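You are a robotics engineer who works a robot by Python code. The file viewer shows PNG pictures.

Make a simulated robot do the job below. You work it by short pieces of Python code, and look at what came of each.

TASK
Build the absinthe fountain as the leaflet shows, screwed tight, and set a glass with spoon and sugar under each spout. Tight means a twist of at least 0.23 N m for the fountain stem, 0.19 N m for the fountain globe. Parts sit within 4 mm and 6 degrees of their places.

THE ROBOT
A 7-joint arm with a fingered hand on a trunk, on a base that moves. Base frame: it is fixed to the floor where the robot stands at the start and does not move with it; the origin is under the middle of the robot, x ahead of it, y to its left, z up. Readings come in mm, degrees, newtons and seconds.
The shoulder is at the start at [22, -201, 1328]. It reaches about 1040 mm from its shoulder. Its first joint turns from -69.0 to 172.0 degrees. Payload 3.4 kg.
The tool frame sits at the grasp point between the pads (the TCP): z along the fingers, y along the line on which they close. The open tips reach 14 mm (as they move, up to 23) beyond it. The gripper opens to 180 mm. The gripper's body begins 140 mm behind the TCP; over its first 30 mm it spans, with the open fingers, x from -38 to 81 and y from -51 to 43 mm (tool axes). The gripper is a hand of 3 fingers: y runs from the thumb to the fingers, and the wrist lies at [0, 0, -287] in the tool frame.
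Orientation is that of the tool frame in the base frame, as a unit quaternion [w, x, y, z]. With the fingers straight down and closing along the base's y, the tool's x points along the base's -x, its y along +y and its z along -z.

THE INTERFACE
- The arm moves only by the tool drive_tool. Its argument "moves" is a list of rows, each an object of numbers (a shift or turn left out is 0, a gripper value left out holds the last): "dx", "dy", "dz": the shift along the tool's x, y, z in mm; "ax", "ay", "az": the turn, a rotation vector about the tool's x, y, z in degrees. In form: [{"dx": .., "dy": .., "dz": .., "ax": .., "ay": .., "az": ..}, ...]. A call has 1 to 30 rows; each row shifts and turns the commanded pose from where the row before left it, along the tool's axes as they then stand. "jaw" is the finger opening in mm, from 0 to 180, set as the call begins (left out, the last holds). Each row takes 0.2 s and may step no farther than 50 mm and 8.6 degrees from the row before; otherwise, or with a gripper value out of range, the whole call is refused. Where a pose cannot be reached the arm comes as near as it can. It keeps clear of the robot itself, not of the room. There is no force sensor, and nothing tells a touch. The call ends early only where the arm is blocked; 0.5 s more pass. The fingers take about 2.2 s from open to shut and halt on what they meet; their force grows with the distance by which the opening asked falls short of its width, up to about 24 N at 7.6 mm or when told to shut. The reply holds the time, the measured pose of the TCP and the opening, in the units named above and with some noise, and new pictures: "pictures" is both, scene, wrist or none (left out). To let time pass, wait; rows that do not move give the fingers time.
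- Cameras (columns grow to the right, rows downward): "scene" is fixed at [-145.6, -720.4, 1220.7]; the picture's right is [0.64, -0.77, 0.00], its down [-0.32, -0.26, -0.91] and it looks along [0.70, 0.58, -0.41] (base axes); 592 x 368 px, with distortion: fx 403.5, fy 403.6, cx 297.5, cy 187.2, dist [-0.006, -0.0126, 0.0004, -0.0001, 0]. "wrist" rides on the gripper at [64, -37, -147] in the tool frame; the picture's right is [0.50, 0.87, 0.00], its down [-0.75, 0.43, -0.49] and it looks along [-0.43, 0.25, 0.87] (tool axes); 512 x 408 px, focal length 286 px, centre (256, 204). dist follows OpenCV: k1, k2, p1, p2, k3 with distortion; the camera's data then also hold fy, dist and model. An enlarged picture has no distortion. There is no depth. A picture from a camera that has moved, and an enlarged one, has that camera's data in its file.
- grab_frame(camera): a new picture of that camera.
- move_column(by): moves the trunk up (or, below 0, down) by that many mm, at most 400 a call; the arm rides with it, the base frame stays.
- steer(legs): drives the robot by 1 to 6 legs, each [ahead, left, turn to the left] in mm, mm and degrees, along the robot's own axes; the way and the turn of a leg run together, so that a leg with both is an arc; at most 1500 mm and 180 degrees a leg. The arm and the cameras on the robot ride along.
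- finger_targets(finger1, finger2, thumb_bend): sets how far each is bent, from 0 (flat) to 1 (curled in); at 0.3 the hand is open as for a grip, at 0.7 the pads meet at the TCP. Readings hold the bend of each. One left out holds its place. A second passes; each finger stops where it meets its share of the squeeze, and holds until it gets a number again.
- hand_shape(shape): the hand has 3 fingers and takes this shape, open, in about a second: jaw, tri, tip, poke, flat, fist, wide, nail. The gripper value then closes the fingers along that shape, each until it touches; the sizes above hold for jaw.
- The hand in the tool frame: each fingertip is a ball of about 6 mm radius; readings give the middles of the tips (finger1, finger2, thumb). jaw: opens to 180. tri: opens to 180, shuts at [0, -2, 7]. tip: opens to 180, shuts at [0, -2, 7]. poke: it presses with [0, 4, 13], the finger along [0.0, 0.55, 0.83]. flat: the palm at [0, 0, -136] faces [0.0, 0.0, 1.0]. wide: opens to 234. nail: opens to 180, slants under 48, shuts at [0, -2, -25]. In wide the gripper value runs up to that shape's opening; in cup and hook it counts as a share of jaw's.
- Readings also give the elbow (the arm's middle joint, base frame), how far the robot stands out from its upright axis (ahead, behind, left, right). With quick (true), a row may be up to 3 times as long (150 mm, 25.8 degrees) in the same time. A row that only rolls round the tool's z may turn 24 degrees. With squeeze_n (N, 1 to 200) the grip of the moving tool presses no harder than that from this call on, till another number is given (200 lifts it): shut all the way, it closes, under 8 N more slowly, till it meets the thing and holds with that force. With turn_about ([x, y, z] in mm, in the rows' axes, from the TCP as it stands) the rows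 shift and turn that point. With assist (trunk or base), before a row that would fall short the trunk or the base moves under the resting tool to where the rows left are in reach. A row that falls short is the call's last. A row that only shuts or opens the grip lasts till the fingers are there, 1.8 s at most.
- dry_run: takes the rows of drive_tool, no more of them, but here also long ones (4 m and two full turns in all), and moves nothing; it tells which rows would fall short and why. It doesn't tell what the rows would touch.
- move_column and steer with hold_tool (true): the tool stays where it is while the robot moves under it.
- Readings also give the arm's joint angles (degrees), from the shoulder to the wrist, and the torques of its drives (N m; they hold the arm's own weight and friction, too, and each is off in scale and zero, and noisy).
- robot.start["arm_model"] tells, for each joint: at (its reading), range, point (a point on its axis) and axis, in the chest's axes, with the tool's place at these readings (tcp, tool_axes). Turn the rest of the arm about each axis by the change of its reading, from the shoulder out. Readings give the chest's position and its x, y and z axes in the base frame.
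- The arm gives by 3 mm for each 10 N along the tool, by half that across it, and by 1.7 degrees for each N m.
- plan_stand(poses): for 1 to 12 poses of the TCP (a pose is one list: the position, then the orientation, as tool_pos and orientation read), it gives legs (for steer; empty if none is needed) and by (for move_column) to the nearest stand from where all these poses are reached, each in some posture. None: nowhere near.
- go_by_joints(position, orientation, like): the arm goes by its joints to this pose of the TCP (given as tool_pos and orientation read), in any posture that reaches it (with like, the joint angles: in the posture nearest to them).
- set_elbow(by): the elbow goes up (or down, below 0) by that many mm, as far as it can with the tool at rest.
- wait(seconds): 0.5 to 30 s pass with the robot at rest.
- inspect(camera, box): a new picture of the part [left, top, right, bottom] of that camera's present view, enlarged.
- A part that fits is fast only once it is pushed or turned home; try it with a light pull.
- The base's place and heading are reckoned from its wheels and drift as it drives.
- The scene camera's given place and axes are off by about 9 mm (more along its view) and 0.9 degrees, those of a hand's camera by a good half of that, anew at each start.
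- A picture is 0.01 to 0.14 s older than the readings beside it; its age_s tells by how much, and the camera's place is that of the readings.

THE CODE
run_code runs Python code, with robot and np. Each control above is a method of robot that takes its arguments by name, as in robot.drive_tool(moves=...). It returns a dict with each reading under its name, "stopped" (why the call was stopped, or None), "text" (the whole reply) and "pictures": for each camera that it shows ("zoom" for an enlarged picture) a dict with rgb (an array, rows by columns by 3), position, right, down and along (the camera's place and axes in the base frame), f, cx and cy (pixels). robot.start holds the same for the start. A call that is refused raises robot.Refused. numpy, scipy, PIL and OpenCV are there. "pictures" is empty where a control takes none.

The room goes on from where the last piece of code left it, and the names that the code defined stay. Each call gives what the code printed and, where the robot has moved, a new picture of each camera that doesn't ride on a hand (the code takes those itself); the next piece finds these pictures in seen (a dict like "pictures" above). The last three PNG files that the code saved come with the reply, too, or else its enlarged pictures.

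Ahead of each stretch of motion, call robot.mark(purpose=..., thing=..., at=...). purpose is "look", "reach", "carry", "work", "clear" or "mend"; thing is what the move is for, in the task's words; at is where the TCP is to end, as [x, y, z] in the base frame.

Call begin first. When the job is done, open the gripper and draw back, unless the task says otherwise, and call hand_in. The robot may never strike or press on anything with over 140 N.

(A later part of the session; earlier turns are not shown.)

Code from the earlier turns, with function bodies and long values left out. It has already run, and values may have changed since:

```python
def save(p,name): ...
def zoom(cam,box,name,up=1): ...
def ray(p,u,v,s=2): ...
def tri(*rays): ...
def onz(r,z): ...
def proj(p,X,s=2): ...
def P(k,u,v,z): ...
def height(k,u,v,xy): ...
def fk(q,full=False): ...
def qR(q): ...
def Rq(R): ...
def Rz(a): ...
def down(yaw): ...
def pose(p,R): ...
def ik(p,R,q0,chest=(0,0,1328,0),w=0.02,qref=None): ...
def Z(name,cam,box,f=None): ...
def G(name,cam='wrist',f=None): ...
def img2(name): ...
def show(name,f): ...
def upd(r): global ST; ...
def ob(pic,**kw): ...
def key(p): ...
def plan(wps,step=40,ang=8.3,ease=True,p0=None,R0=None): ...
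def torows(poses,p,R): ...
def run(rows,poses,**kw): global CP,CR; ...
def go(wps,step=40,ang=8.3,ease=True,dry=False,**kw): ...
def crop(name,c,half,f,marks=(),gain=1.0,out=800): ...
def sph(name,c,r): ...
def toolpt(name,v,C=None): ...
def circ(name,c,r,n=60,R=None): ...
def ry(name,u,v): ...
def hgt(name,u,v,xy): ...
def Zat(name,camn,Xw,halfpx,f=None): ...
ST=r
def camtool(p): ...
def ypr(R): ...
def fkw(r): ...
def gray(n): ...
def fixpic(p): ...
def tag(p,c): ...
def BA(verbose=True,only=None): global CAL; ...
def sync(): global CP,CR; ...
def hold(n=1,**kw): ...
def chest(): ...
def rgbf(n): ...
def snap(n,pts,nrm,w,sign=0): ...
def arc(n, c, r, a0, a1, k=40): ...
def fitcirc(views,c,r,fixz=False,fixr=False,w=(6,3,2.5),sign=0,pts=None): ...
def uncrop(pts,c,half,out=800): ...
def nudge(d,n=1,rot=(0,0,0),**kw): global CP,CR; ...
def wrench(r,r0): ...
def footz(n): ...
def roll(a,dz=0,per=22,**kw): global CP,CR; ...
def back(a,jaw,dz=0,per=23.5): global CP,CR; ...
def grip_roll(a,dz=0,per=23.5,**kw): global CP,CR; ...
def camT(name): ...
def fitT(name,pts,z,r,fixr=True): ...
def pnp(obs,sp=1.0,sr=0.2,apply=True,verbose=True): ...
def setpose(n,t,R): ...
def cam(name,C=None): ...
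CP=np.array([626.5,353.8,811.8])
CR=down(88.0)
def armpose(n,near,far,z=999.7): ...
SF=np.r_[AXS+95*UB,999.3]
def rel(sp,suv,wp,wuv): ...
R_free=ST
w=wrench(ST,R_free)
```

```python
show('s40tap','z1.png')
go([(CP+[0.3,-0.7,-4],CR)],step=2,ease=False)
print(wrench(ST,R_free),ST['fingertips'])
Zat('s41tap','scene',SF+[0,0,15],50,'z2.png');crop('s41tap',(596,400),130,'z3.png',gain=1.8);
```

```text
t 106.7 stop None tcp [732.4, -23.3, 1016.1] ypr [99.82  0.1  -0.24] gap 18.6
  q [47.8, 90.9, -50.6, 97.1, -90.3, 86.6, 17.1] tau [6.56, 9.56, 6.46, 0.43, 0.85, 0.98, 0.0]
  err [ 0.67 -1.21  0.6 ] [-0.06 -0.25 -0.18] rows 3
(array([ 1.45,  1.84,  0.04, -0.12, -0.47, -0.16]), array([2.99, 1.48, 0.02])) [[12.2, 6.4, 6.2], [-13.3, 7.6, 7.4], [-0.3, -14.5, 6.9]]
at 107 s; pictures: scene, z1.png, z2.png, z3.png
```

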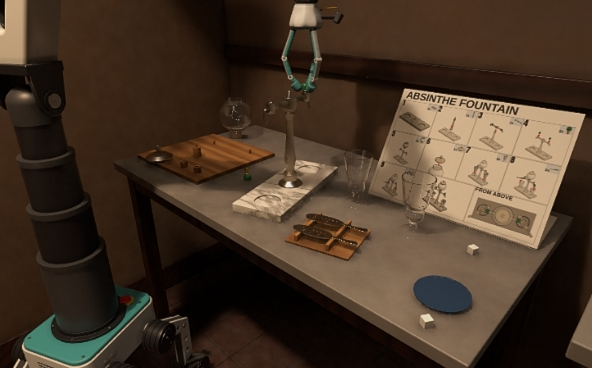

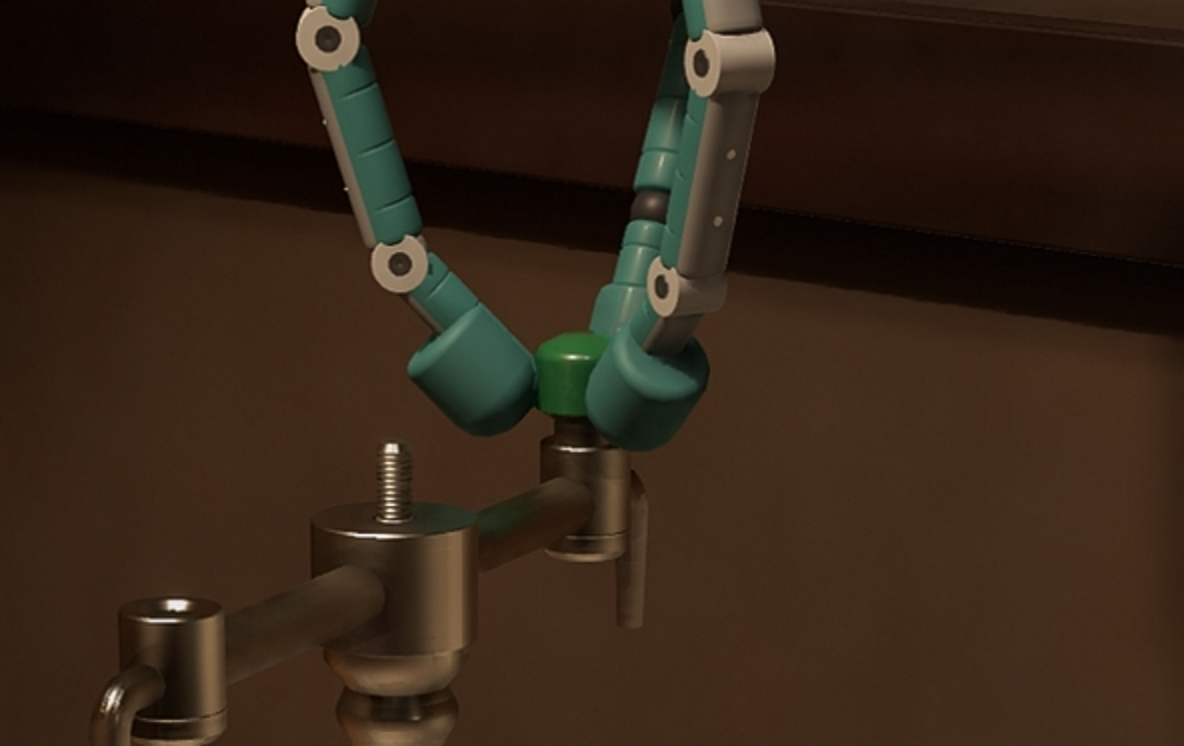

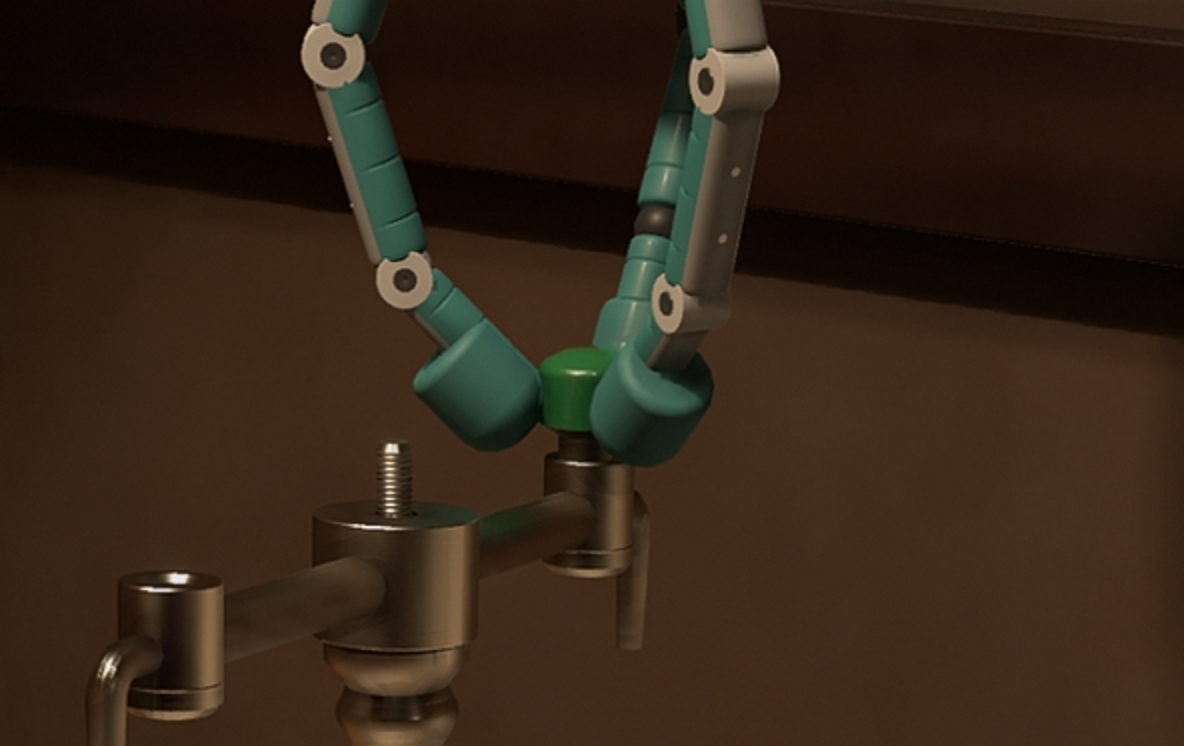

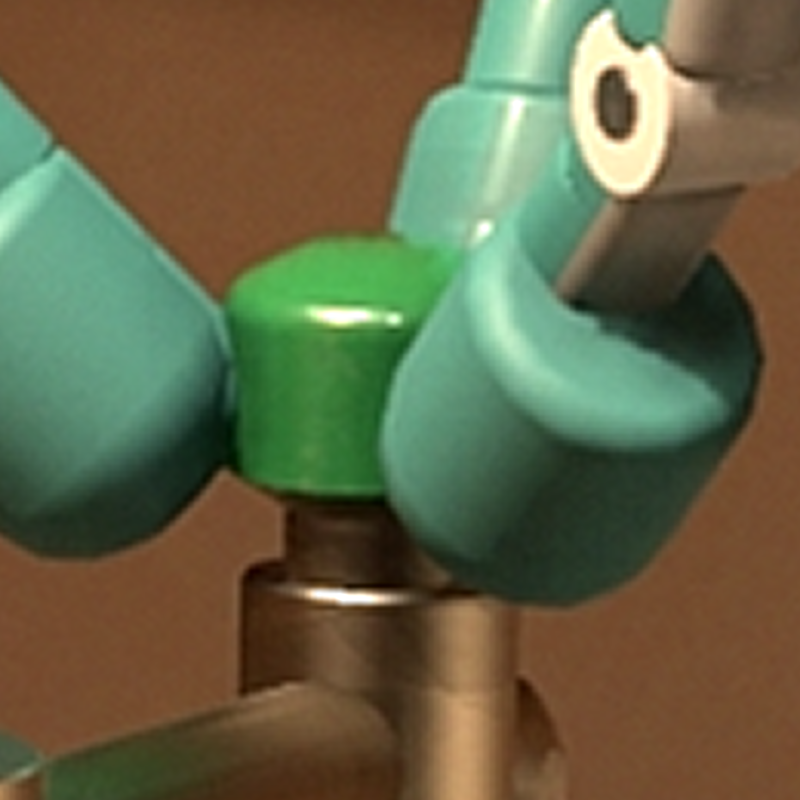

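```python
go([(CP+[0.2,0,6.5],CR)],step=2.5,ease=False)
print(wrench(ST,R_free),ST['fingertips'])
Zat('s42tap','scene',SF+[0,0,15],50,'z2.png');crop('s42tap',(596,400),130,'z3.png',gain=1.8);
```

```text
t 107.8 stop None tcp [734.4, -22.7, 1021.2] ypr [99.98  0.09 -0.07] gap 18.6
  q [48.2, 90.7, -50.1, 97.0, -90.3, 87.6, 17.0] tau [8.52, 8.88, 7.74, 0.21, 0.85, 0.1, 0.06]
  err [ 2.47 -0.61 -0.8 ] [-0.07 -0.09 -0.02] rows 3
(array([-2.04,  0.15, -1.27,  0.05, -0.64, -0.1 ]), array([ 0.1 ,  0.32, -1.19])) [[12.8, 7.9, 5.9], [-13.6, 7.6, 7.2], [-0.3, -14.5, 6.9]]
at 108 s; pictures: scene, z2.png, z3.png
```

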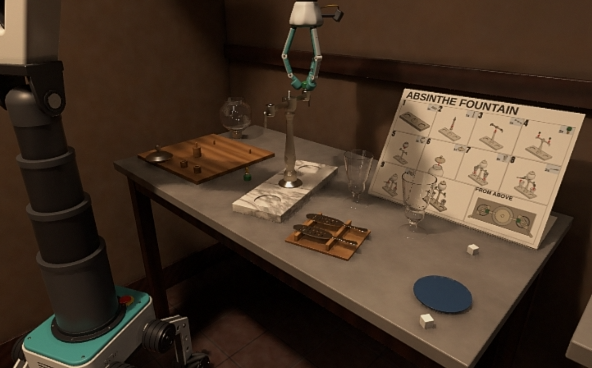

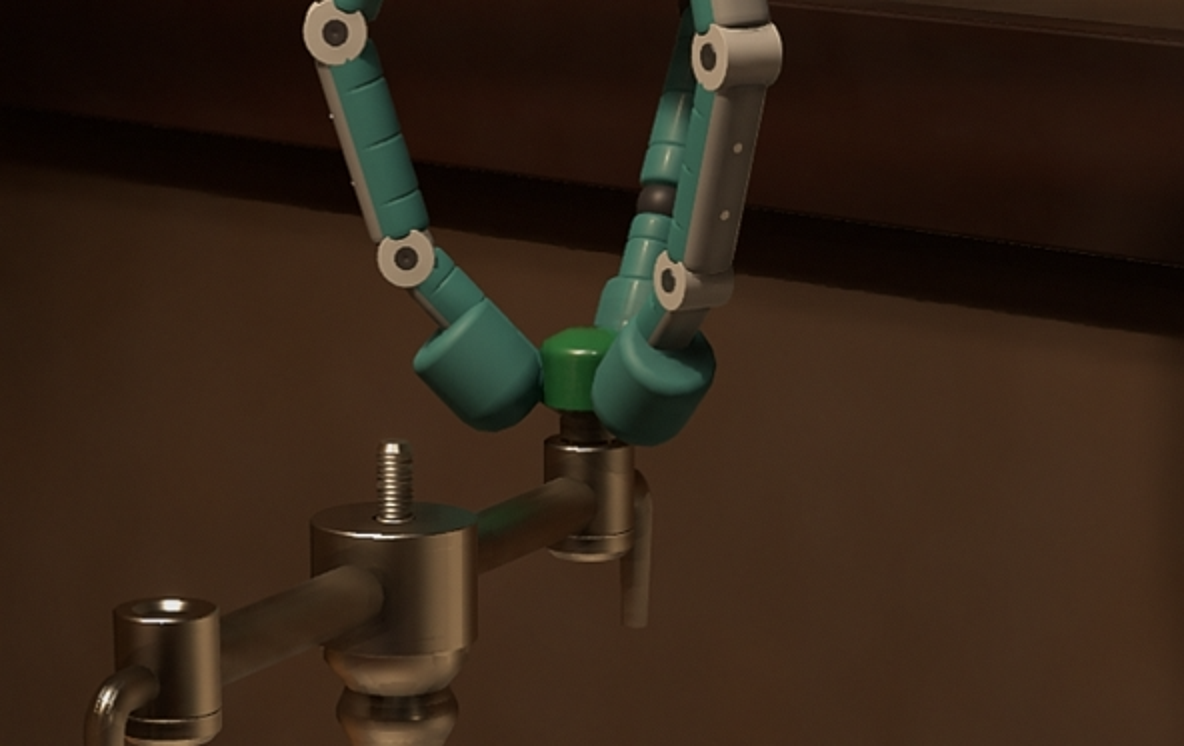

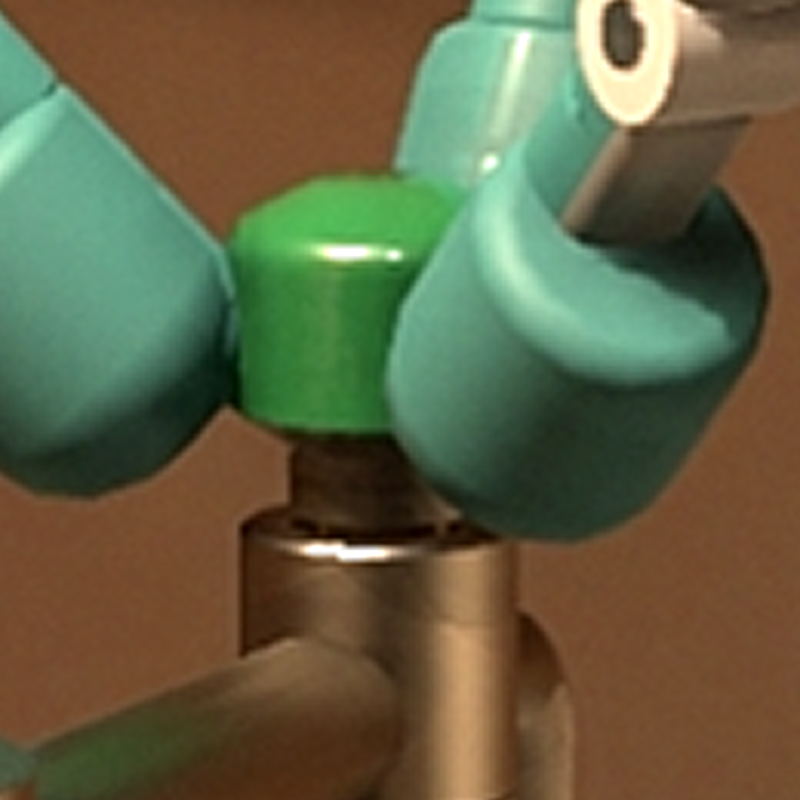

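```python
def Rside(h,el=0,spin=0):
    """tool z along azimuth h, el degrees below horizontal; tool y as far down as it can be; spin about tool z"""
    h,el=np.radians(h),np.radians(el)
    z=np.array([np.cos(h)*np.cos(el),np.sin(h)*np.cos(el),-np.sin(el)]);y=np.array([-np.cos(h)*np.sin(el),-np.sin(h)*np.sin(el),-np.cos(el)])
    return np.c_[np.cross(y,z),y,z]@Rz(spin)
def dry(wps,p0=None,R0=None):
    rows=torows([(np.array(w[0],float),w[1]) for w in wps],CP if p0 is None else p0,CR if R0 is None else R0)
    print(robot.dry_run(moves=rows)['text'])
def ikpath(wps,q=None,ch=None,p0=None,R0=None,every=4):
    q=np.array(ST['joint angles']) if q is None else q;ch=ch or chest()
    rows,poses=plan(wps,p0=p0,R0=R0)
    for i,(p,R) in enumerate(poses):
        q,e=ik(p,R,q,ch,w=0.05)
        if i%every==0 or i==len(poses)-1 or e>2:
            el=Rz(ch[3])@fk(q,True)[2][3]+ch[:3];print('  ',i,p.round(0),q.round(0),'elbow',el.round(0),'e',round(e,1))
    return q
for h in (12,-30,-60):
    yaw=h+90
    print('h',h)
    W=[((700,60,1070),down(100)),((600,102,800),down(yaw)),((600,102,760),down(yaw)),((590,100,900),Rside(h,65)),((550,-10,1060),Rside(h,10)),((548,-61,1050),Rside(h,0)),((548,-61,1015),Rside(h,0))]
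    dry(W);ikpath(W,every=8)
```

```text
h 12
would fall short: row 5, 6, 7 (row 5: joint 4 at its end (1 is at the shoulder); short by 187.0 mm and 52.0 degrees; another posture of the arm reaches the last pose; with assist the robot looks for a place from which the rows are in reach)
fingertips at the last pose, as now bent (base frame): [[558.0, -74.0, 1007.0], [553.0, -47.0, 1007.0], [556.0, -61.0, 1029.0]]
   0 [ 726.   -3. 1037.] [ 49.  89. -49.  98. -90.  90.  19.] elbow [ 432. -205. 1327.] e 0.0
   8 [609. 100. 871.] [  36.   84.  -61.  118. -106.   71.   44.] elbow [ 448. -194. 1283.] e 0.0
   15 [587.  98. 920.] [ 122.  124. -141.  143. -137.   65.   39.] elbow [ 236. -221. 1204.] e 5.2
   16 [581.  91. 951.] [ 124.  146. -135.  143. -131.   61.   14.] elbow [ 121. -160. 1140.] e 24.2
   17 [575.  78. 983.] [ 107.  146. -128.  143. -126.   39.   12.] elbow [  80. -177. 1222.] e 32.8
   18 [ 567.   62. 1011.] [  91.  146. -123.  143. -128.   18.   16.] elbow [  63. -184. 1305.] e 33.3
   19 [ 560.   42. 1035.] [  82.  146. -119.  143. -137.    5.   28.] elbow [  65. -184. 1356.] e 36.5
   24 [ 548.  -61. 1015.] [  90.  146. -146.  116. -133.  -48.    7.] elbow [  56. -179. 1301.] e 3.1
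h -30
would fall short: row 5, 6, 7 (row 5: joint 4 at its end (1 is at the shoulder); short by 184.0 mm and 51.0 degrees; another posture of the arm reaches the last pose; with assist the robot looks for a place from which the rows are in reach)
fingertips at the last pose, as now bent (base frame): [[548.0, -76.0, 1007.0], [562.0, -53.0, 1007.0], [555.0, -66.0, 1029.0]]
   0 [ 726.   -3. 1037.] [ 49.  89. -49.  98. -90.  90.  19.] elbow [ 432. -205. 1327.] e 0.0
   8 [609. 100. 871.] [  36.   84.  -61.  118. -106.   71.   76.] elbow [ 448. -194. 1283.] e 0.0
   15 [587.  98. 920.] [  94.   73. -125.  143. -139.   89.  128.] elbow [ 521. -147. 1323.] e 4.7
   16 [581.  91. 951.] [ 110.   49. -146.  143. -134.   90.  152.] elbow [ 604.  -30. 1396.] e 28.7
   17 [575.  78. 983.] [ 106.   35. -146.  143. -130.  100.  167.] elbow [ 638.   60. 1391.] e 47.5
   18 [ 567.   62. 1011.] [  98.   34. -143.  143. -131.  114.  171.] elbow [ 645.   73. 1352.] e 61.2
   19 [ 560.   42. 1035.] [ 103.   33. -146.  143. -128.  114.  171.] elbow [ 643.   77. 1379.] e 78.1
   20 [ 554.   20. 1052.] [ 107.   32. -146.  143. -123.  114.  171.] elbow [ 640.   82. 1405.] e 104.9
   21 [ 551.   -4. 1060.] [ 111.   31. -146.  143. -119.  114.  171.] elbow [ 636.   85. 1423.] e 138.2
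   22 [ 549.  -44. 1056.] [ 112.   33. -146.  143. -118.  114.  171.] elbow [ 632.   74. 1429.] e 182.8
   23 [ 548.  -61. 1039.] [ 110.   35. -146.  143. -121.  114.  171.] elbow [ 632.   57. 1417.] e 208.0
   24 [ 548.  -61. 1015.] [ 103.   71. -146.  143. -163.  114.  140.] elbow [ 524. -143. 1336.] e 181.8
h -60
would fall short: row 5, 6, 7 (row 5: joint 6, 7 at its end (1 is at the shoulder); short by 100.0 mm and 29.0 degrees; another posture of the arm reaches the last pose; with assist the robot looks for a place from which the rows are in reach)
fingertips at the last pose, as now bent (base frame): [[541.0, -74.0, 1007.0], [565.0, -61.0, 1007.0], [552.0, -68.0, 1029.0]]
   0 [ 726.   -2. 1036.] [ 49.  89. -50.  98. -90.  89.  19.] elbow [ 432. -205. 1327.] e 0.0
   8 [617.  98. 911.] [  39.   86.  -58.  119. -102.   75.   91.] elbow [ 443. -198. 1298.] e 0.0
   16 [588.  98. 918.] [  43.   67.  -64.  134. -133.  112.  140.] elbow [ 507. -134. 1211.] e 0.0
   19 [ 568.   63. 1010.] [ 102.   48. -131.  138. -116.  114.  171.] elbow [ 615.  -17. 1368.] e 17.3
   20 [ 561.   43. 1034.] [ 110.   46. -139.  139. -114.  114.  171.] elbow [ 614.   -6. 1402.] e 39.4
   21 [ 555.   20. 1051.] [ 114.   43. -146.  139. -112.  114.  171.] elbow [ 614.    6. 1425.] e 60.3
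   22 [ 551.   -4. 1060.] [ 113.   40. -146.  135. -109.  114.  171.] elbow [ 621.   28. 1427.] e 92.3
   23 [ 549.  -43. 1057.] [ 109.   41. -146.  131. -111.  114.  171.] elbow [ 625.   23. 1403.] e 136.0
   24 [ 548.  -61. 1039.] [ 101.   44. -146.  124. -118.  114.  171.] elbow [ 625.    5. 1357.] e 155.7
   25 [ 548.  -61. 1015.] [  96.   45. -146.  120. -123.  114.  171.] elbow [ 623.   -3. 1331.] e 147.7
at 108 s; pictures: scene
```

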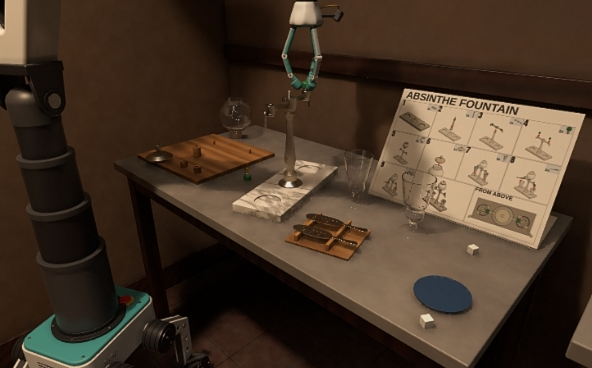

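```python
for h in (45,65,80):
    print('h',h)
    W=[((700,60,1070),down(100)),((600,102,800),down(110)),((600,102,760),down(110)),((570,90,950),down(125)),((535,-30,1075),Rside(h,75)),((540,-75,1070),Rside(h,35)),((548,-61,1060),Rside(h,0)),((548,-61,1012),Rside(h,0))]
    dry(W);ikpath(W,every=8)
```

```text
h 45
would fall short: row 6 (row 6: joint 2 at its end (1 is at the shoulder); short by 21.0 mm and 19.0 degrees; another posture of the arm reaches the last pose; with assist the robot looks for a place from which the rows are in reach)
fingertips at the last pose, as now bent (base frame): [[563.0, -67.0, 1004.0], [544.0, -47.0, 1004.0], [554.0, -57.0, 1026.0]]
   0 [ 726.   -3. 1037.] [ 49.  89. -49.  98. -90.  89.  19.] elbow [ 432. -205. 1327.] e 0.0
   8 [610.  99. 878.] [  37.   84.  -61.  118. -105.   72.   37.] elbow [ 447. -195. 1286.] e 0.0
   16 [570.  90. 950.] [ 40.  94. -58. 128. -99.  74.  22.] elbow [ 412. -213. 1340.] e 0.0
   24 [ 538.  -68. 1072.] [  55.  146. -106.  127.  -20.   35. -102.] elbow [ 111. -169. 1493.] e 1.8
   32 [ 548.  -61. 1012.] [ 103.  146. -146.  102.   -1.   63. -138.] elbow [  70. -174. 1232.] e 11.1
h 65
every row is in reach
fingertips at the last pose, as now bent (base frame): [[563.0, -62.0, 1004.0], [539.0, -50.0, 1004.0], [552.0, -56.0, 1026.0]]
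   0 [ 726.   -3. 1037.] [ 49.  89. -49.  98. -90.  89.  19.] elbow [ 432. -205. 1327.] e 0.0
   8 [610.  99. 878.] [  37.   84.  -61.  118. -105.   72.   37.] elbow [ 447. -195. 1286.] e 0.0
   16 [570.  90. 950.] [ 40.  94. -58. 128. -99.  74.  22.] elbow [ 412. -213. 1340.] e 0.0
   24 [ 538.  -68. 1072.] [  85.  140. -103.  112.  -49.   67.  -88.] elbow [ 105. -207. 1344.] e 0.0
   32 [ 548.  -61. 1012.] [ 124.  145. -140.   82.  -26.   88. -119.] elbow [ 129. -163. 1138.] e 0.0
h 80
every row is in reach
fingertips at the last pose, as now bent (base frame): [[563.0, -58.0, 1004.0], [536.0, -53.0, 1004.0], [550.0, -55.0, 1026.0]]
   0 [ 726.   -3. 1037.] [ 49.  89. -49.  98. -90.  89.  19.] elbow [ 432. -205. 1327.] e 0.0
   8 [612.  99. 886.] [  37.   85.  -60.  118. -105.   72.   37.] elbow [ 446. -195. 1289.] e 0.0
   16 [572.  91. 941.] [  39.   93.  -58.  128. -100.   73.   23.] elbow [ 416. -212. 1335.] e 0.0
   24 [ 536.  -49. 1074.] [ 71. 132. -90. 116. -56.  68. -87.] elbow [ 166. -221. 1406.] e 0.0
   32 [ 548.  -61. 1061.] [ 110.  126. -143.   81.  -13.   95. -127.] elbow [ 198. -224. 1232.] e 0.0
   34 [ 548.  -61. 1012.] [ 131.  135. -146.   71.  -28.  102. -120.] elbow [ 200. -186. 1138.] e 0.0
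at 108 s; pictures: scene
```

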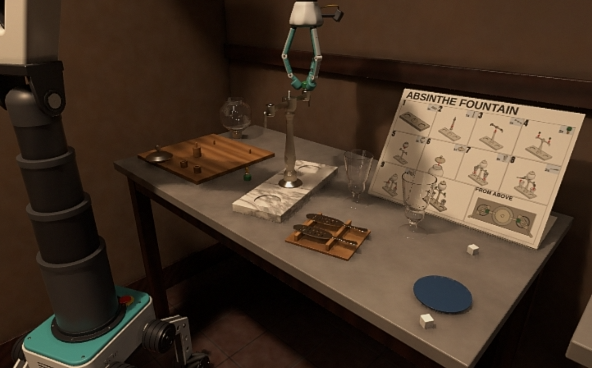

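```python
robot.mark(purpose='clear',thing='green tap',at=[734,-23,1060])
go([(CP+[0,0,-1.2],CR)],step=3)
hold(1,jaw=40)
Zat('s43tap','scene',SF+[0,0,15],50,'z1.png')
AP=np.array([615.4,102.5]);YP=105;a_=np.array([np.cos(np.radians(YP+90)),np.sin(np.radians(YP+90))])
S0=AP-26*a_
go([((CP[0],CP[1],1055),CR,15)],ease=False)
robot.mark(purpose='mend',thing='green tap',at=[S0[0],S0[1],779.7])
go([((715,45,1060),down(101),35),((655,110,930),down(104),36),((S0[0],S0[1],850),down(YP),28),((S0[0],S0[1],815),down(YP),12)],jaw=0,squeeze_n=7)
print(ST['fingertips'])
G('w44full',f='z2.png');Z('w44tap','wrist',[215,110,365,230],'z3.png')
```

```text
t 108.1 stop None tcp [733.9, -22.7, 1021.6] ypr [99.98  0.09 -0.07] gap 18.6
  q [48.2, 90.8, -50.1, 97.1, -90.2, 87.5, 17.1] tau [7.75, 9.7, 7.63, 0.48, 0.91, 0.01, 0.11]
  err [ 1.97 -0.61  0.8 ] [-0.07 -0.09 -0.02] rows 1
t 109.3 stop None tcp [732.2, -23.4, 1022.5] ypr [99.98  0.09 -0.07] gap 40.1
  q [48.2, 90.8, -50.1, 97.1, -90.2, 87.6, 17.1] tau [7.87, 9.29, 7.43, 0.1, 0.84, 0.12, 0.06]
  tips [[22.5, 13.3, 6.9], [-23.4, 13.6, 7.7], [-0.3, -25.6, 6.3]]
t 110.4 stop None tcp [735.0, -23.3, 1058.6] ypr [99.98  0.09 -0.07] gap 40.1
  q [50.5, 90.7, -47.0, 97.0, -89.6, 92.8, 17.0] tau [8.48, 8.6, 7.67, 0.05, 0.74, 0.21, 0.09]
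  err [ 3.07 -1.21  3.6 ] [-0.07 -0.09 -0.02] rows 3
t 113.5 stop None tcp [642.9, 106.5, 816.2] ypr [105.21   0.07   0.09] gap 0.0
  q [36.9, 76.6, -63.1, 108.5, -109.8, 69.8, 38.0] tau [8.55, 8.81, 6.36, 3.05, 0.7, 0.02, 0.14]
  err [ 2.39 -2.73  1.2 ] [-0.09  0.07  0.21] rows 14
[[3.7, 3.2, 8.2], [-5.2, 3.3, 6.9], [0.1, -4.4, 6.8]]
at 113 s; pictures: scene, z1.png, z2.png, z3.png
```

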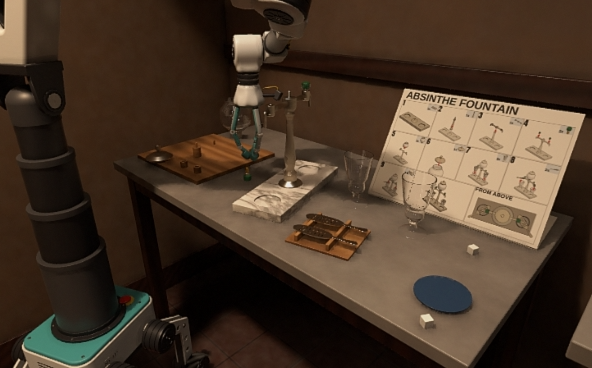

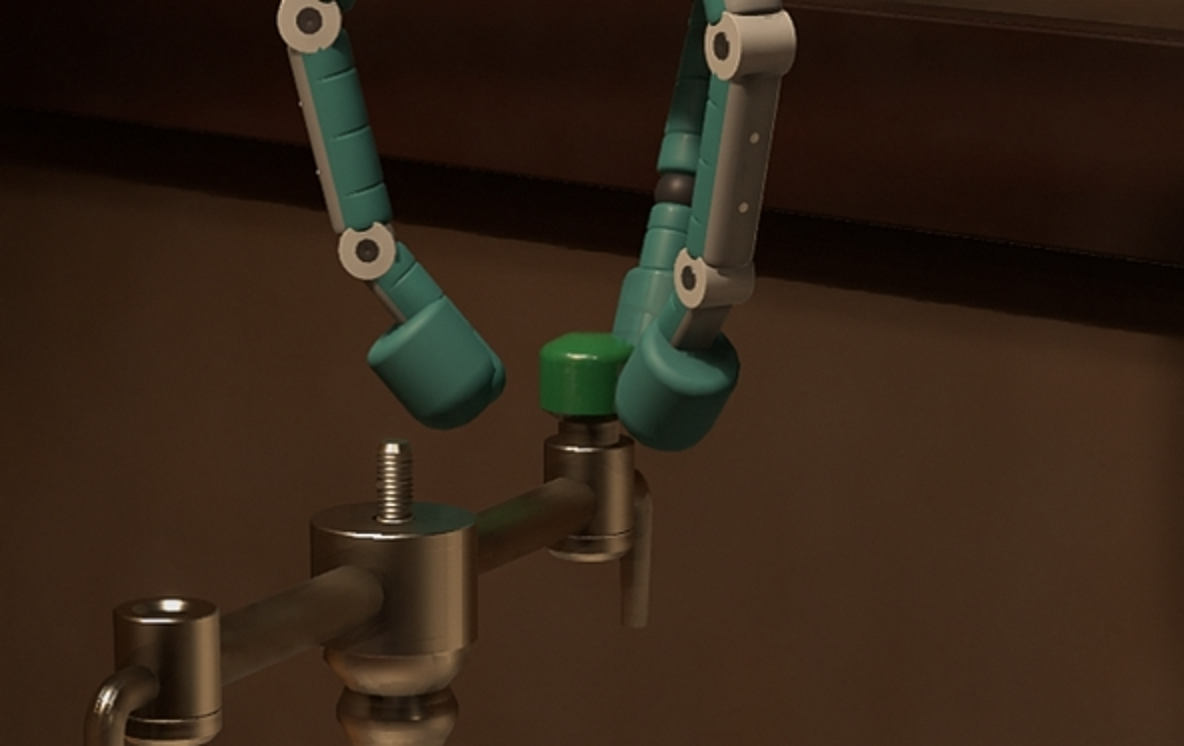

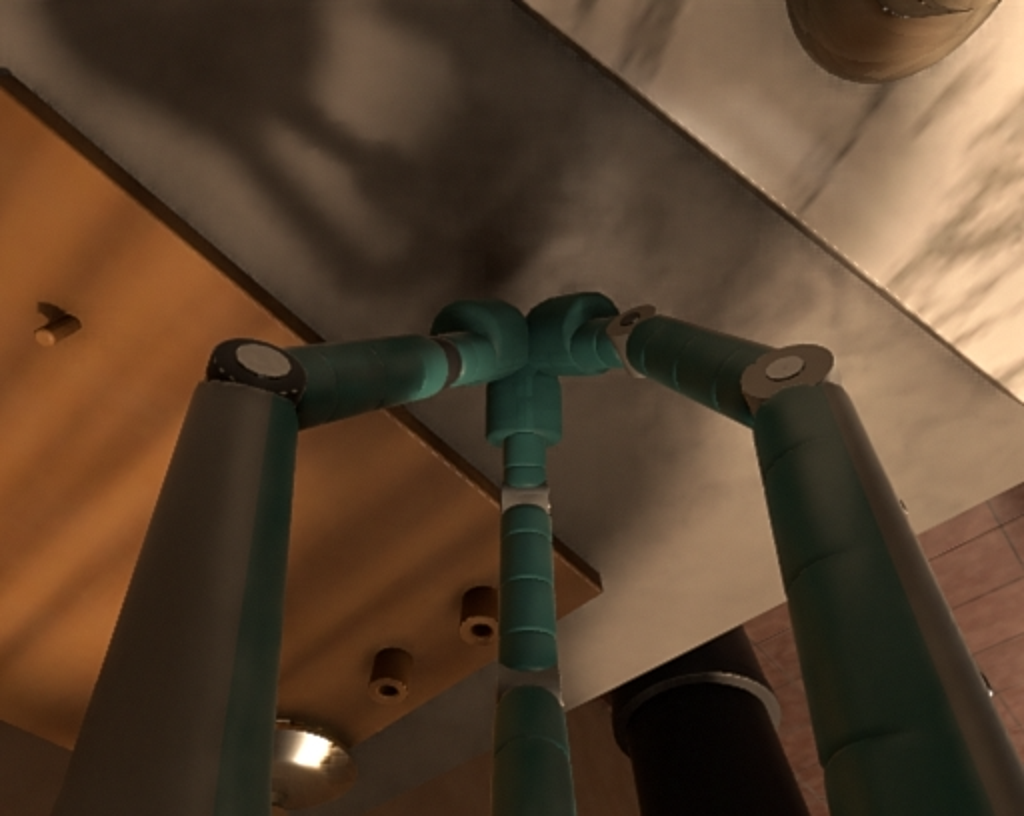

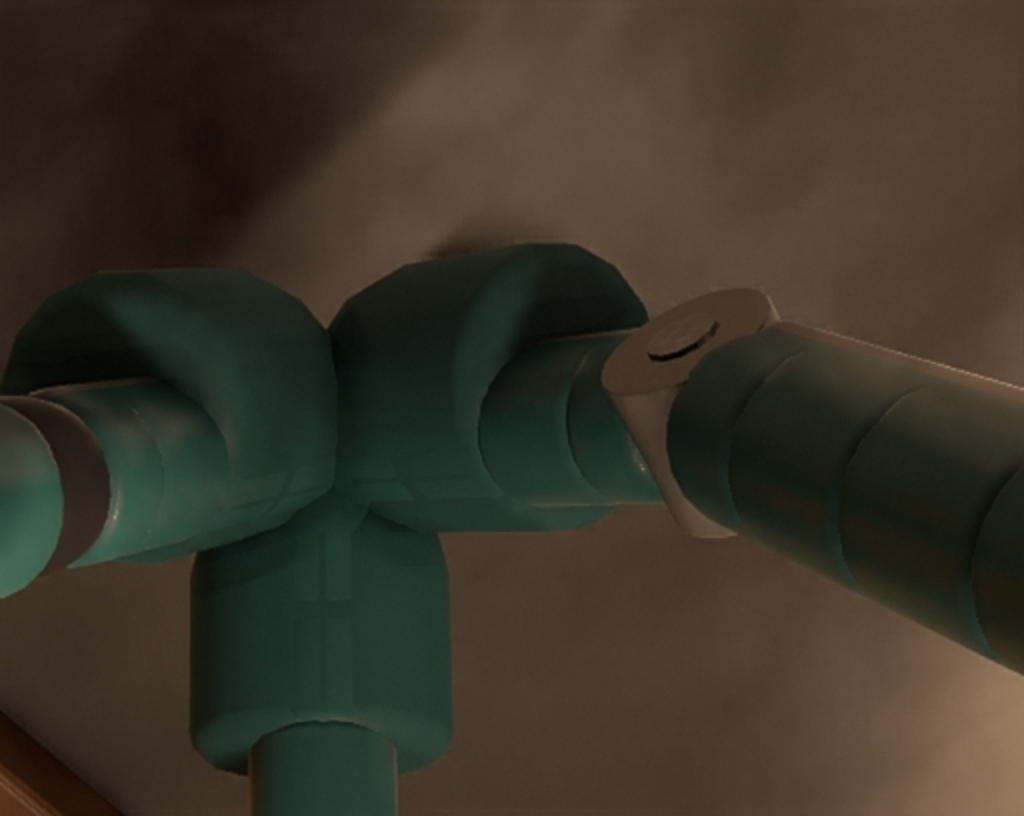

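```python
t,R=pnp([('w44full','peg1',(45,338)),('w44full','so1',(480,627)),('w44full','so2',(388,690)),('w44full','tnr',(602,591))])
off=np.r_[S0,815]-t;print(off)
go([(CP+[off[0]*.7,off[1]*.7,off[2]-15],CR),(CP+[off[0]*.7,off[1]*.7,off[2]-35.3],CR)],step=9)
G('w45full',f='z1.png')
Zat('s45tap','scene',(615,102,770),50)
crop('s45tap',(600,380),200,'z2.png',[sph('s45tap',toolpt('s45tap',v),6) for v in ST['fingertips']],gain=1.8);
```

```text
pnp tool [642.91 107.49 816.75] [105.11  -0.22   0.13] d [-0.47  0.85  1.01  0.16  0.12 -0.05] res [ 0.3 -0.   0.2  2.4 -0.6  0.2 -0.1 -0.6]
[-2.39  1.74 -1.75]
t 115.1 stop None tcp [640.3, 108.3, 778.8] ypr [105.21   0.07   0.09] gap 0.0
  q [34.4, 73.9, -64.5, 105.3, -112.6, 66.5, 38.1] tau [8.59, 8.8, 5.88, 2.99, 0.67, 0.0, 0.15]
  err [ 1.46 -2.15  0.85] [-0.09  0.07  0.21] rows 6
at 115 s; pictures: scene, z1.png, z2.png
```

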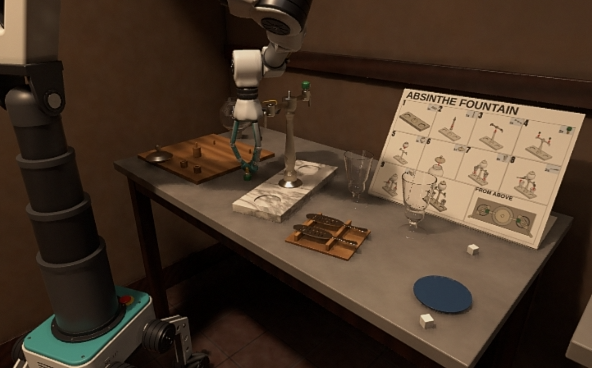

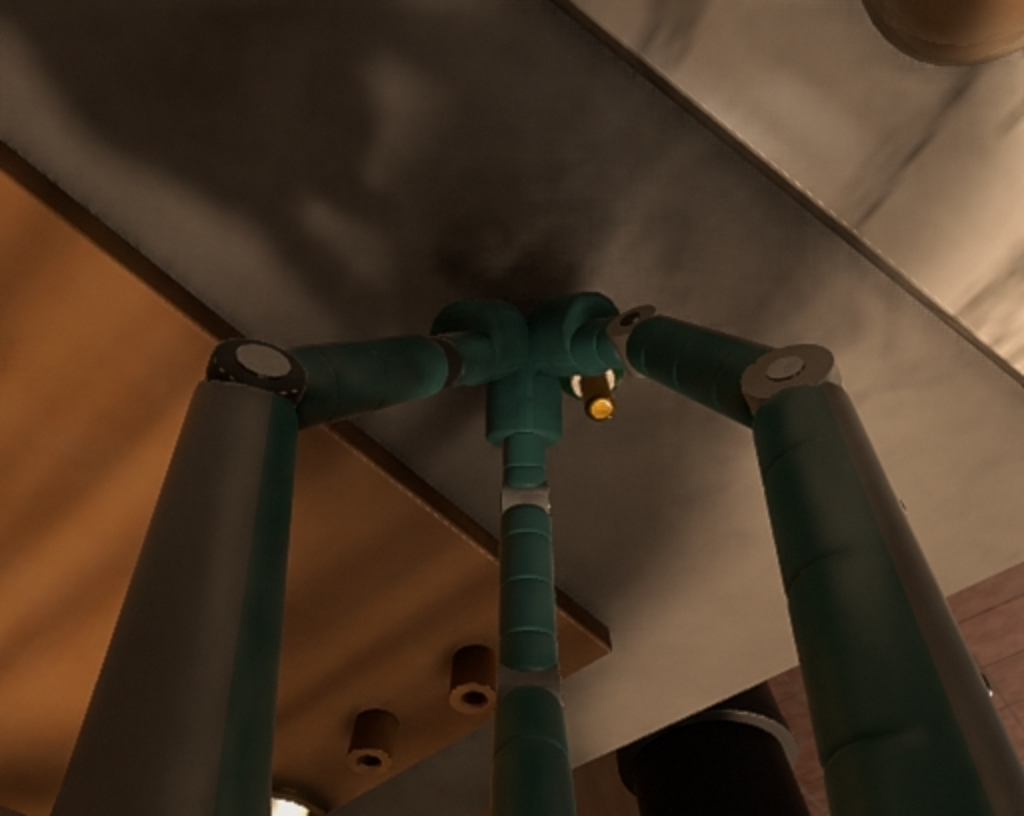

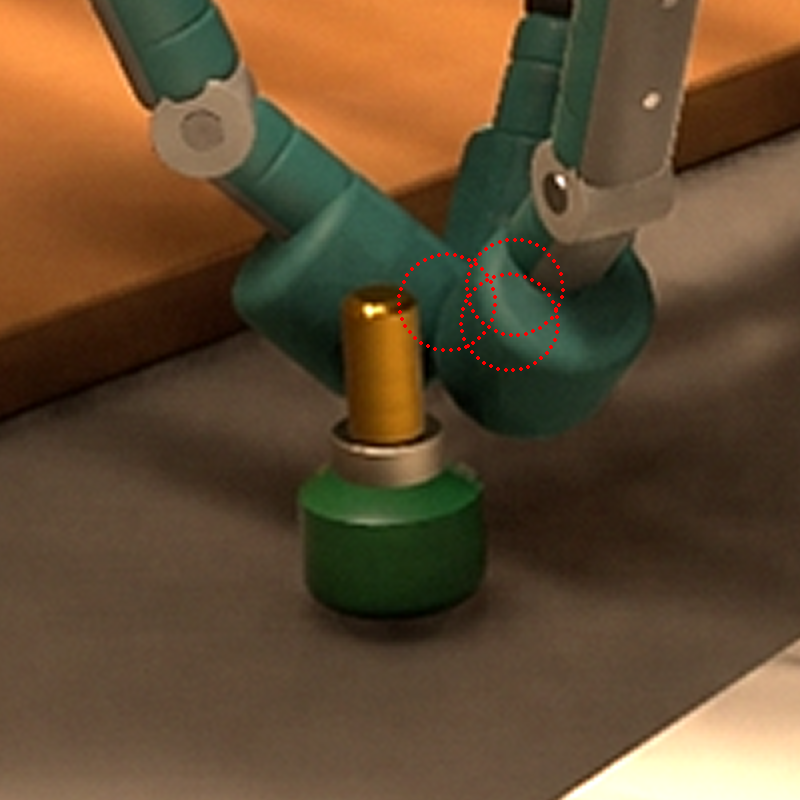

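```python
pt=onz(ray(camT('w45full'),601,409),-2.0);print(pt)
lat=CR[:,0]*(pt[0]+0.5);lat[2]=0
d=np.r_[a_,0];g=pt[1]-12
p0=CP.copy()
go([(p0+lat+d*(g-2),CR,6),(p0+lat+d*(g+20),CR,4),(p0+lat+d*(g+33)+[0,0,-1],CR,4)],ease=False)
G('w46full',f='z1.png')
Zat('s46tap','scene',(600,98,770),50)
crop('s46tap',(600,380),200,'z2.png',gain=1.8);
```

```text
[-0.09 26.28 -2.  ]
t 117.7 stop None tcp [594.8, 98.1, 777.7] ypr [105.21   0.07   0.09] gap 0.0
  q [30.9, 78.1, -65.6, 111.9, -115.1, 63.3, 42.6] tau [7.02, 9.74, 5.59, 3.52, 0.82, -0.14, 0.1]
  err [1.52 0.28 0.75] [-0.09  0.07  0.21] rows 11
at 118 s; pictures: scene, z1.png, z2.png
```

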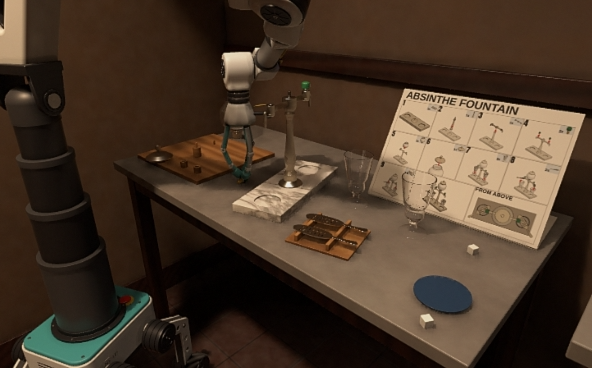

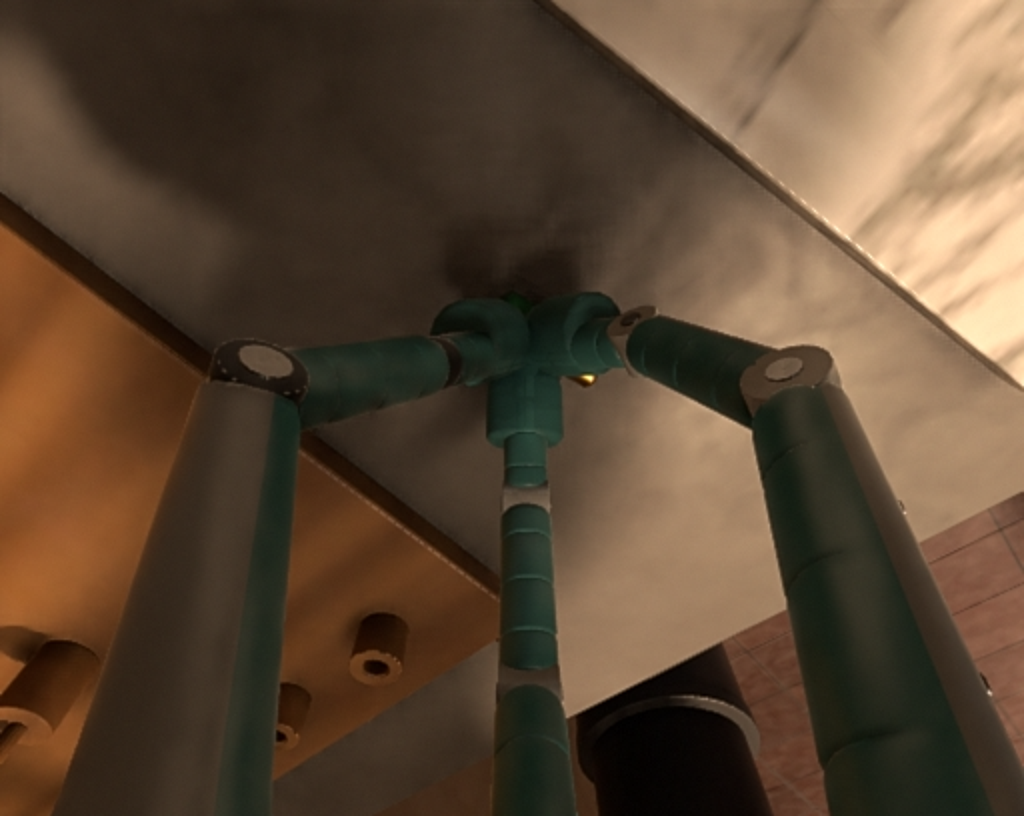

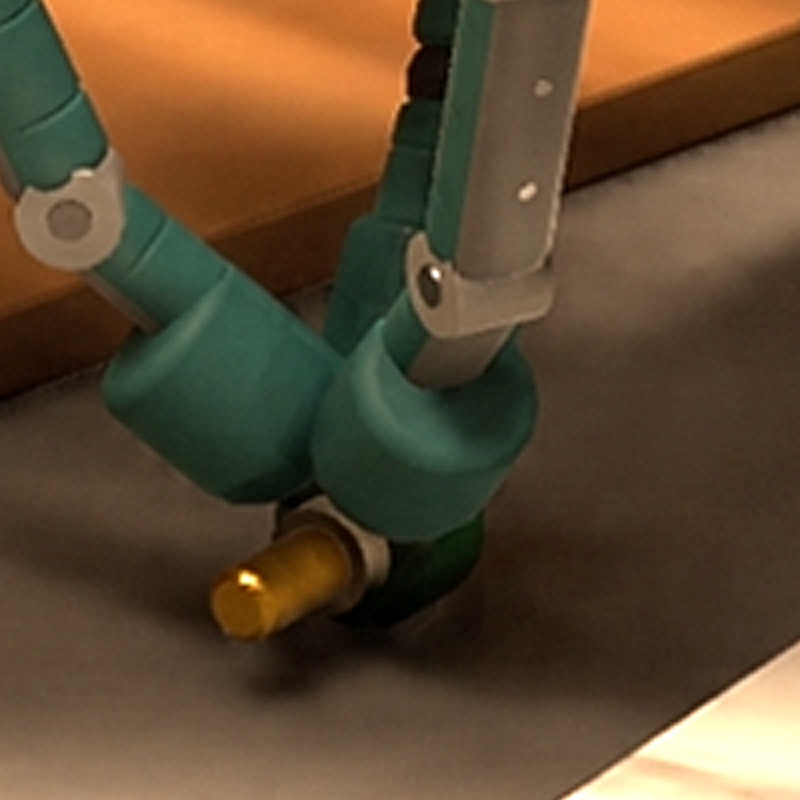

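```python
go([(CP+[0,0,6],CR)],step=3,ease=False)
hold(1,jaw=48)
G('w47full');Z('w47tap','wrist',[205,110,335,230],'z1.png')
Zat('s47tap','scene',(600,98,770),50)
crop('s47tap',(600,380),200,'z2.png',gain=1.8);
```

```text
t 118.6 stop None tcp [594.0, 95.8, 783.4] ypr [105.21   0.07   0.09] gap 0.0
  q [31.1, 78.8, -65.3, 112.7, -114.6, 63.7, 42.7] tau [8.01, 9.45, 5.84, 3.26, 0.67, 0.24, 0.14]
  err [ 0.72 -2.02  0.45] [-0.09  0.07  0.21] rows 2
t 119.5 stop None tcp [594.0, 96.2, 783.2] ypr [105.21   0.07   0.09] gap 48.2
  q [31.1, 78.7, -65.3, 112.7, -114.6, 63.7, 42.7] tau [7.5, 9.6, 5.83, 3.35, 0.74, 0.13, 0.05]
  tips [[25.9, 14.7, 8.3], [-26.6, 15.2, 7.2], [0.1, -31.0, 7.0]]
at 120 s; pictures: scene, z1.png, z2.png
```

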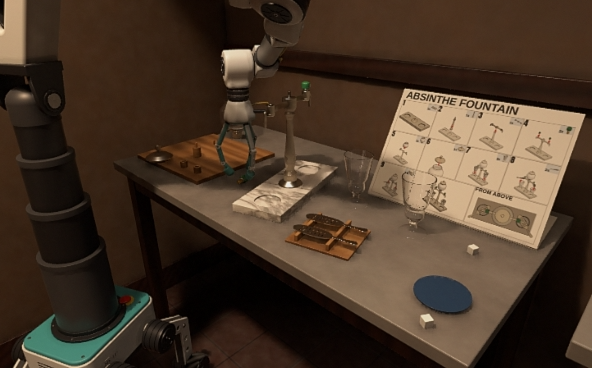

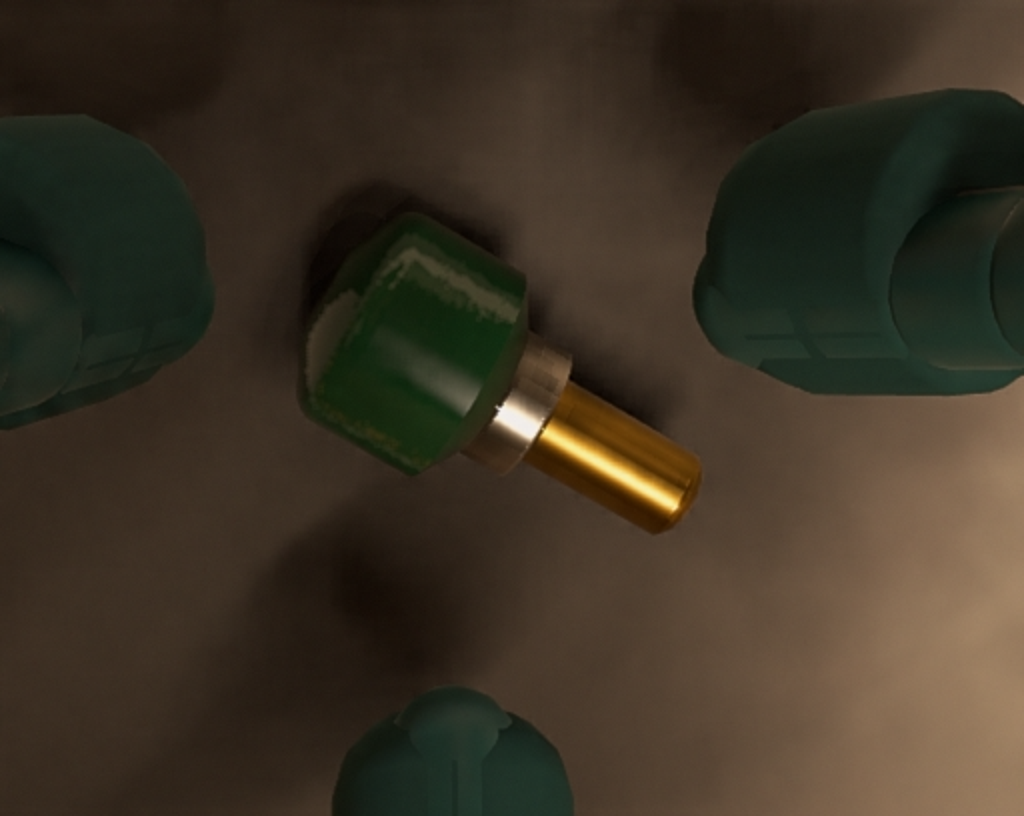

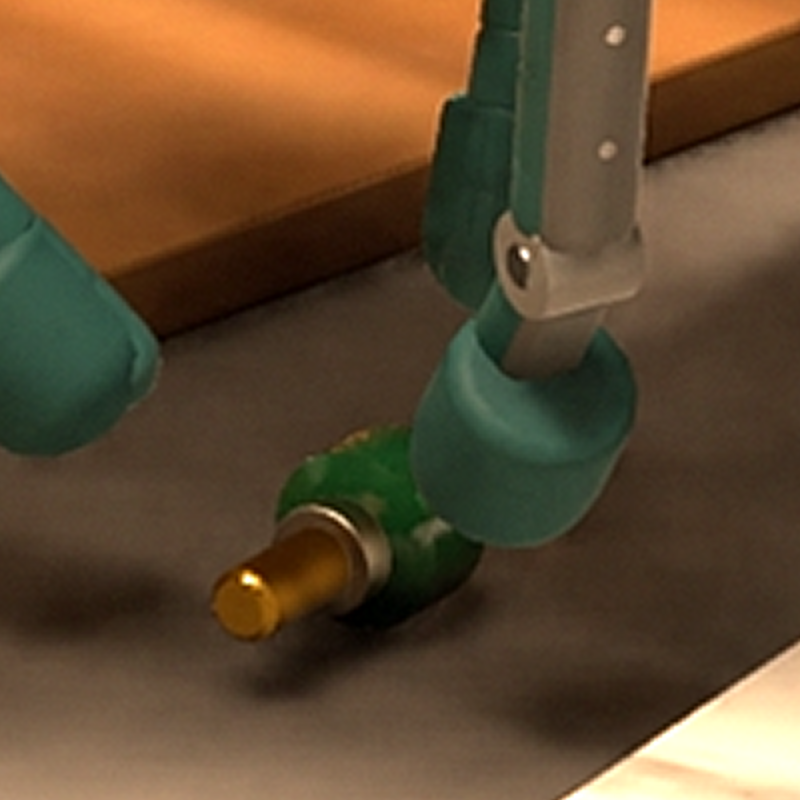

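```python
tp_=tri(ry('w47tap',680,497),ry('s47tap',*uncrop([(245,607)],(600,380),200)[0]));print(tp_)
zt=783.2-tp_[0][2];print(zt)
cT=camT('w47tap')
pts={k:onz(ray(cT,*v),zt) for k,v in dict(tip=(680,497),r1=(526,272),r2=(414,476),t1=(411,211),t2=(300,410)).items()}
print(pts)
rim=(pts['r1']+pts['r2'])/2;top=(pts['t1']+pts['t2'])/2;ax=pts['tip']-top;ax/=np.linalg.norm(ax);print('rim',rim,'top',top,'axis',ax,np.degrees(np.arctan2(ax[0],ax[1])),np.linalg.norm(pts['tip']-rim),np.linalg.norm(rim-top))
gc=rim-ax*5.0
Rg=CR@Rz(-np.degrees(np.arctan2(ax[0],ax[1])))
pg=CP+CR@np.array([gc[0],gc[1],zt-7-0.6])
go([(pg+[0,0,12],Rg),(pg,Rg,6)],step=8,jaw=42)
Z('w48tap','wrist',[205,130,335,250],'z1.png')
Zat('s48tap','scene',(600,98,770),50)
crop('s48tap',(600,420),200,'z2.png',gain=1.8);
```

```text
(array([567.2 ,  89.99, 753.15]), [0.19, 0.19])
30.047936809890075
{'tip': array([-0.88, 27.34, 30.05]), 'r1': array([11.69,  1.47, 30.05]), 'r2': array([-12.15,   2.71,  30.05]), 't1': array([ 11.44, -11.01,  30.05]), 't2': array([-11.48, -10.64,  30.05])}
rim [-0.23  2.09 30.05] top [ -0.02 -10.83  30.05] axis [-0.02  1.    0.  ] -1.2846401278060093 25.2593587787486 12.916609026687114
t 120.9 stop None tcp [597.0, 98.1, 760.4] ypr [103.81   0.32   0.04] gap 42.3
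  q [30.1, 76.4, -65.9, 109.8, -116.4, 62.6, 43.9] tau [7.4, 9.38, 5.47, 3.36, 0.63, 0.01, 0.13]
  err [ 0.94 -0.58 -0.1 ] [-0.32 -0.04  0.09] rows 5
at 121 s; pictures: scene, z1.png, z2.png
```

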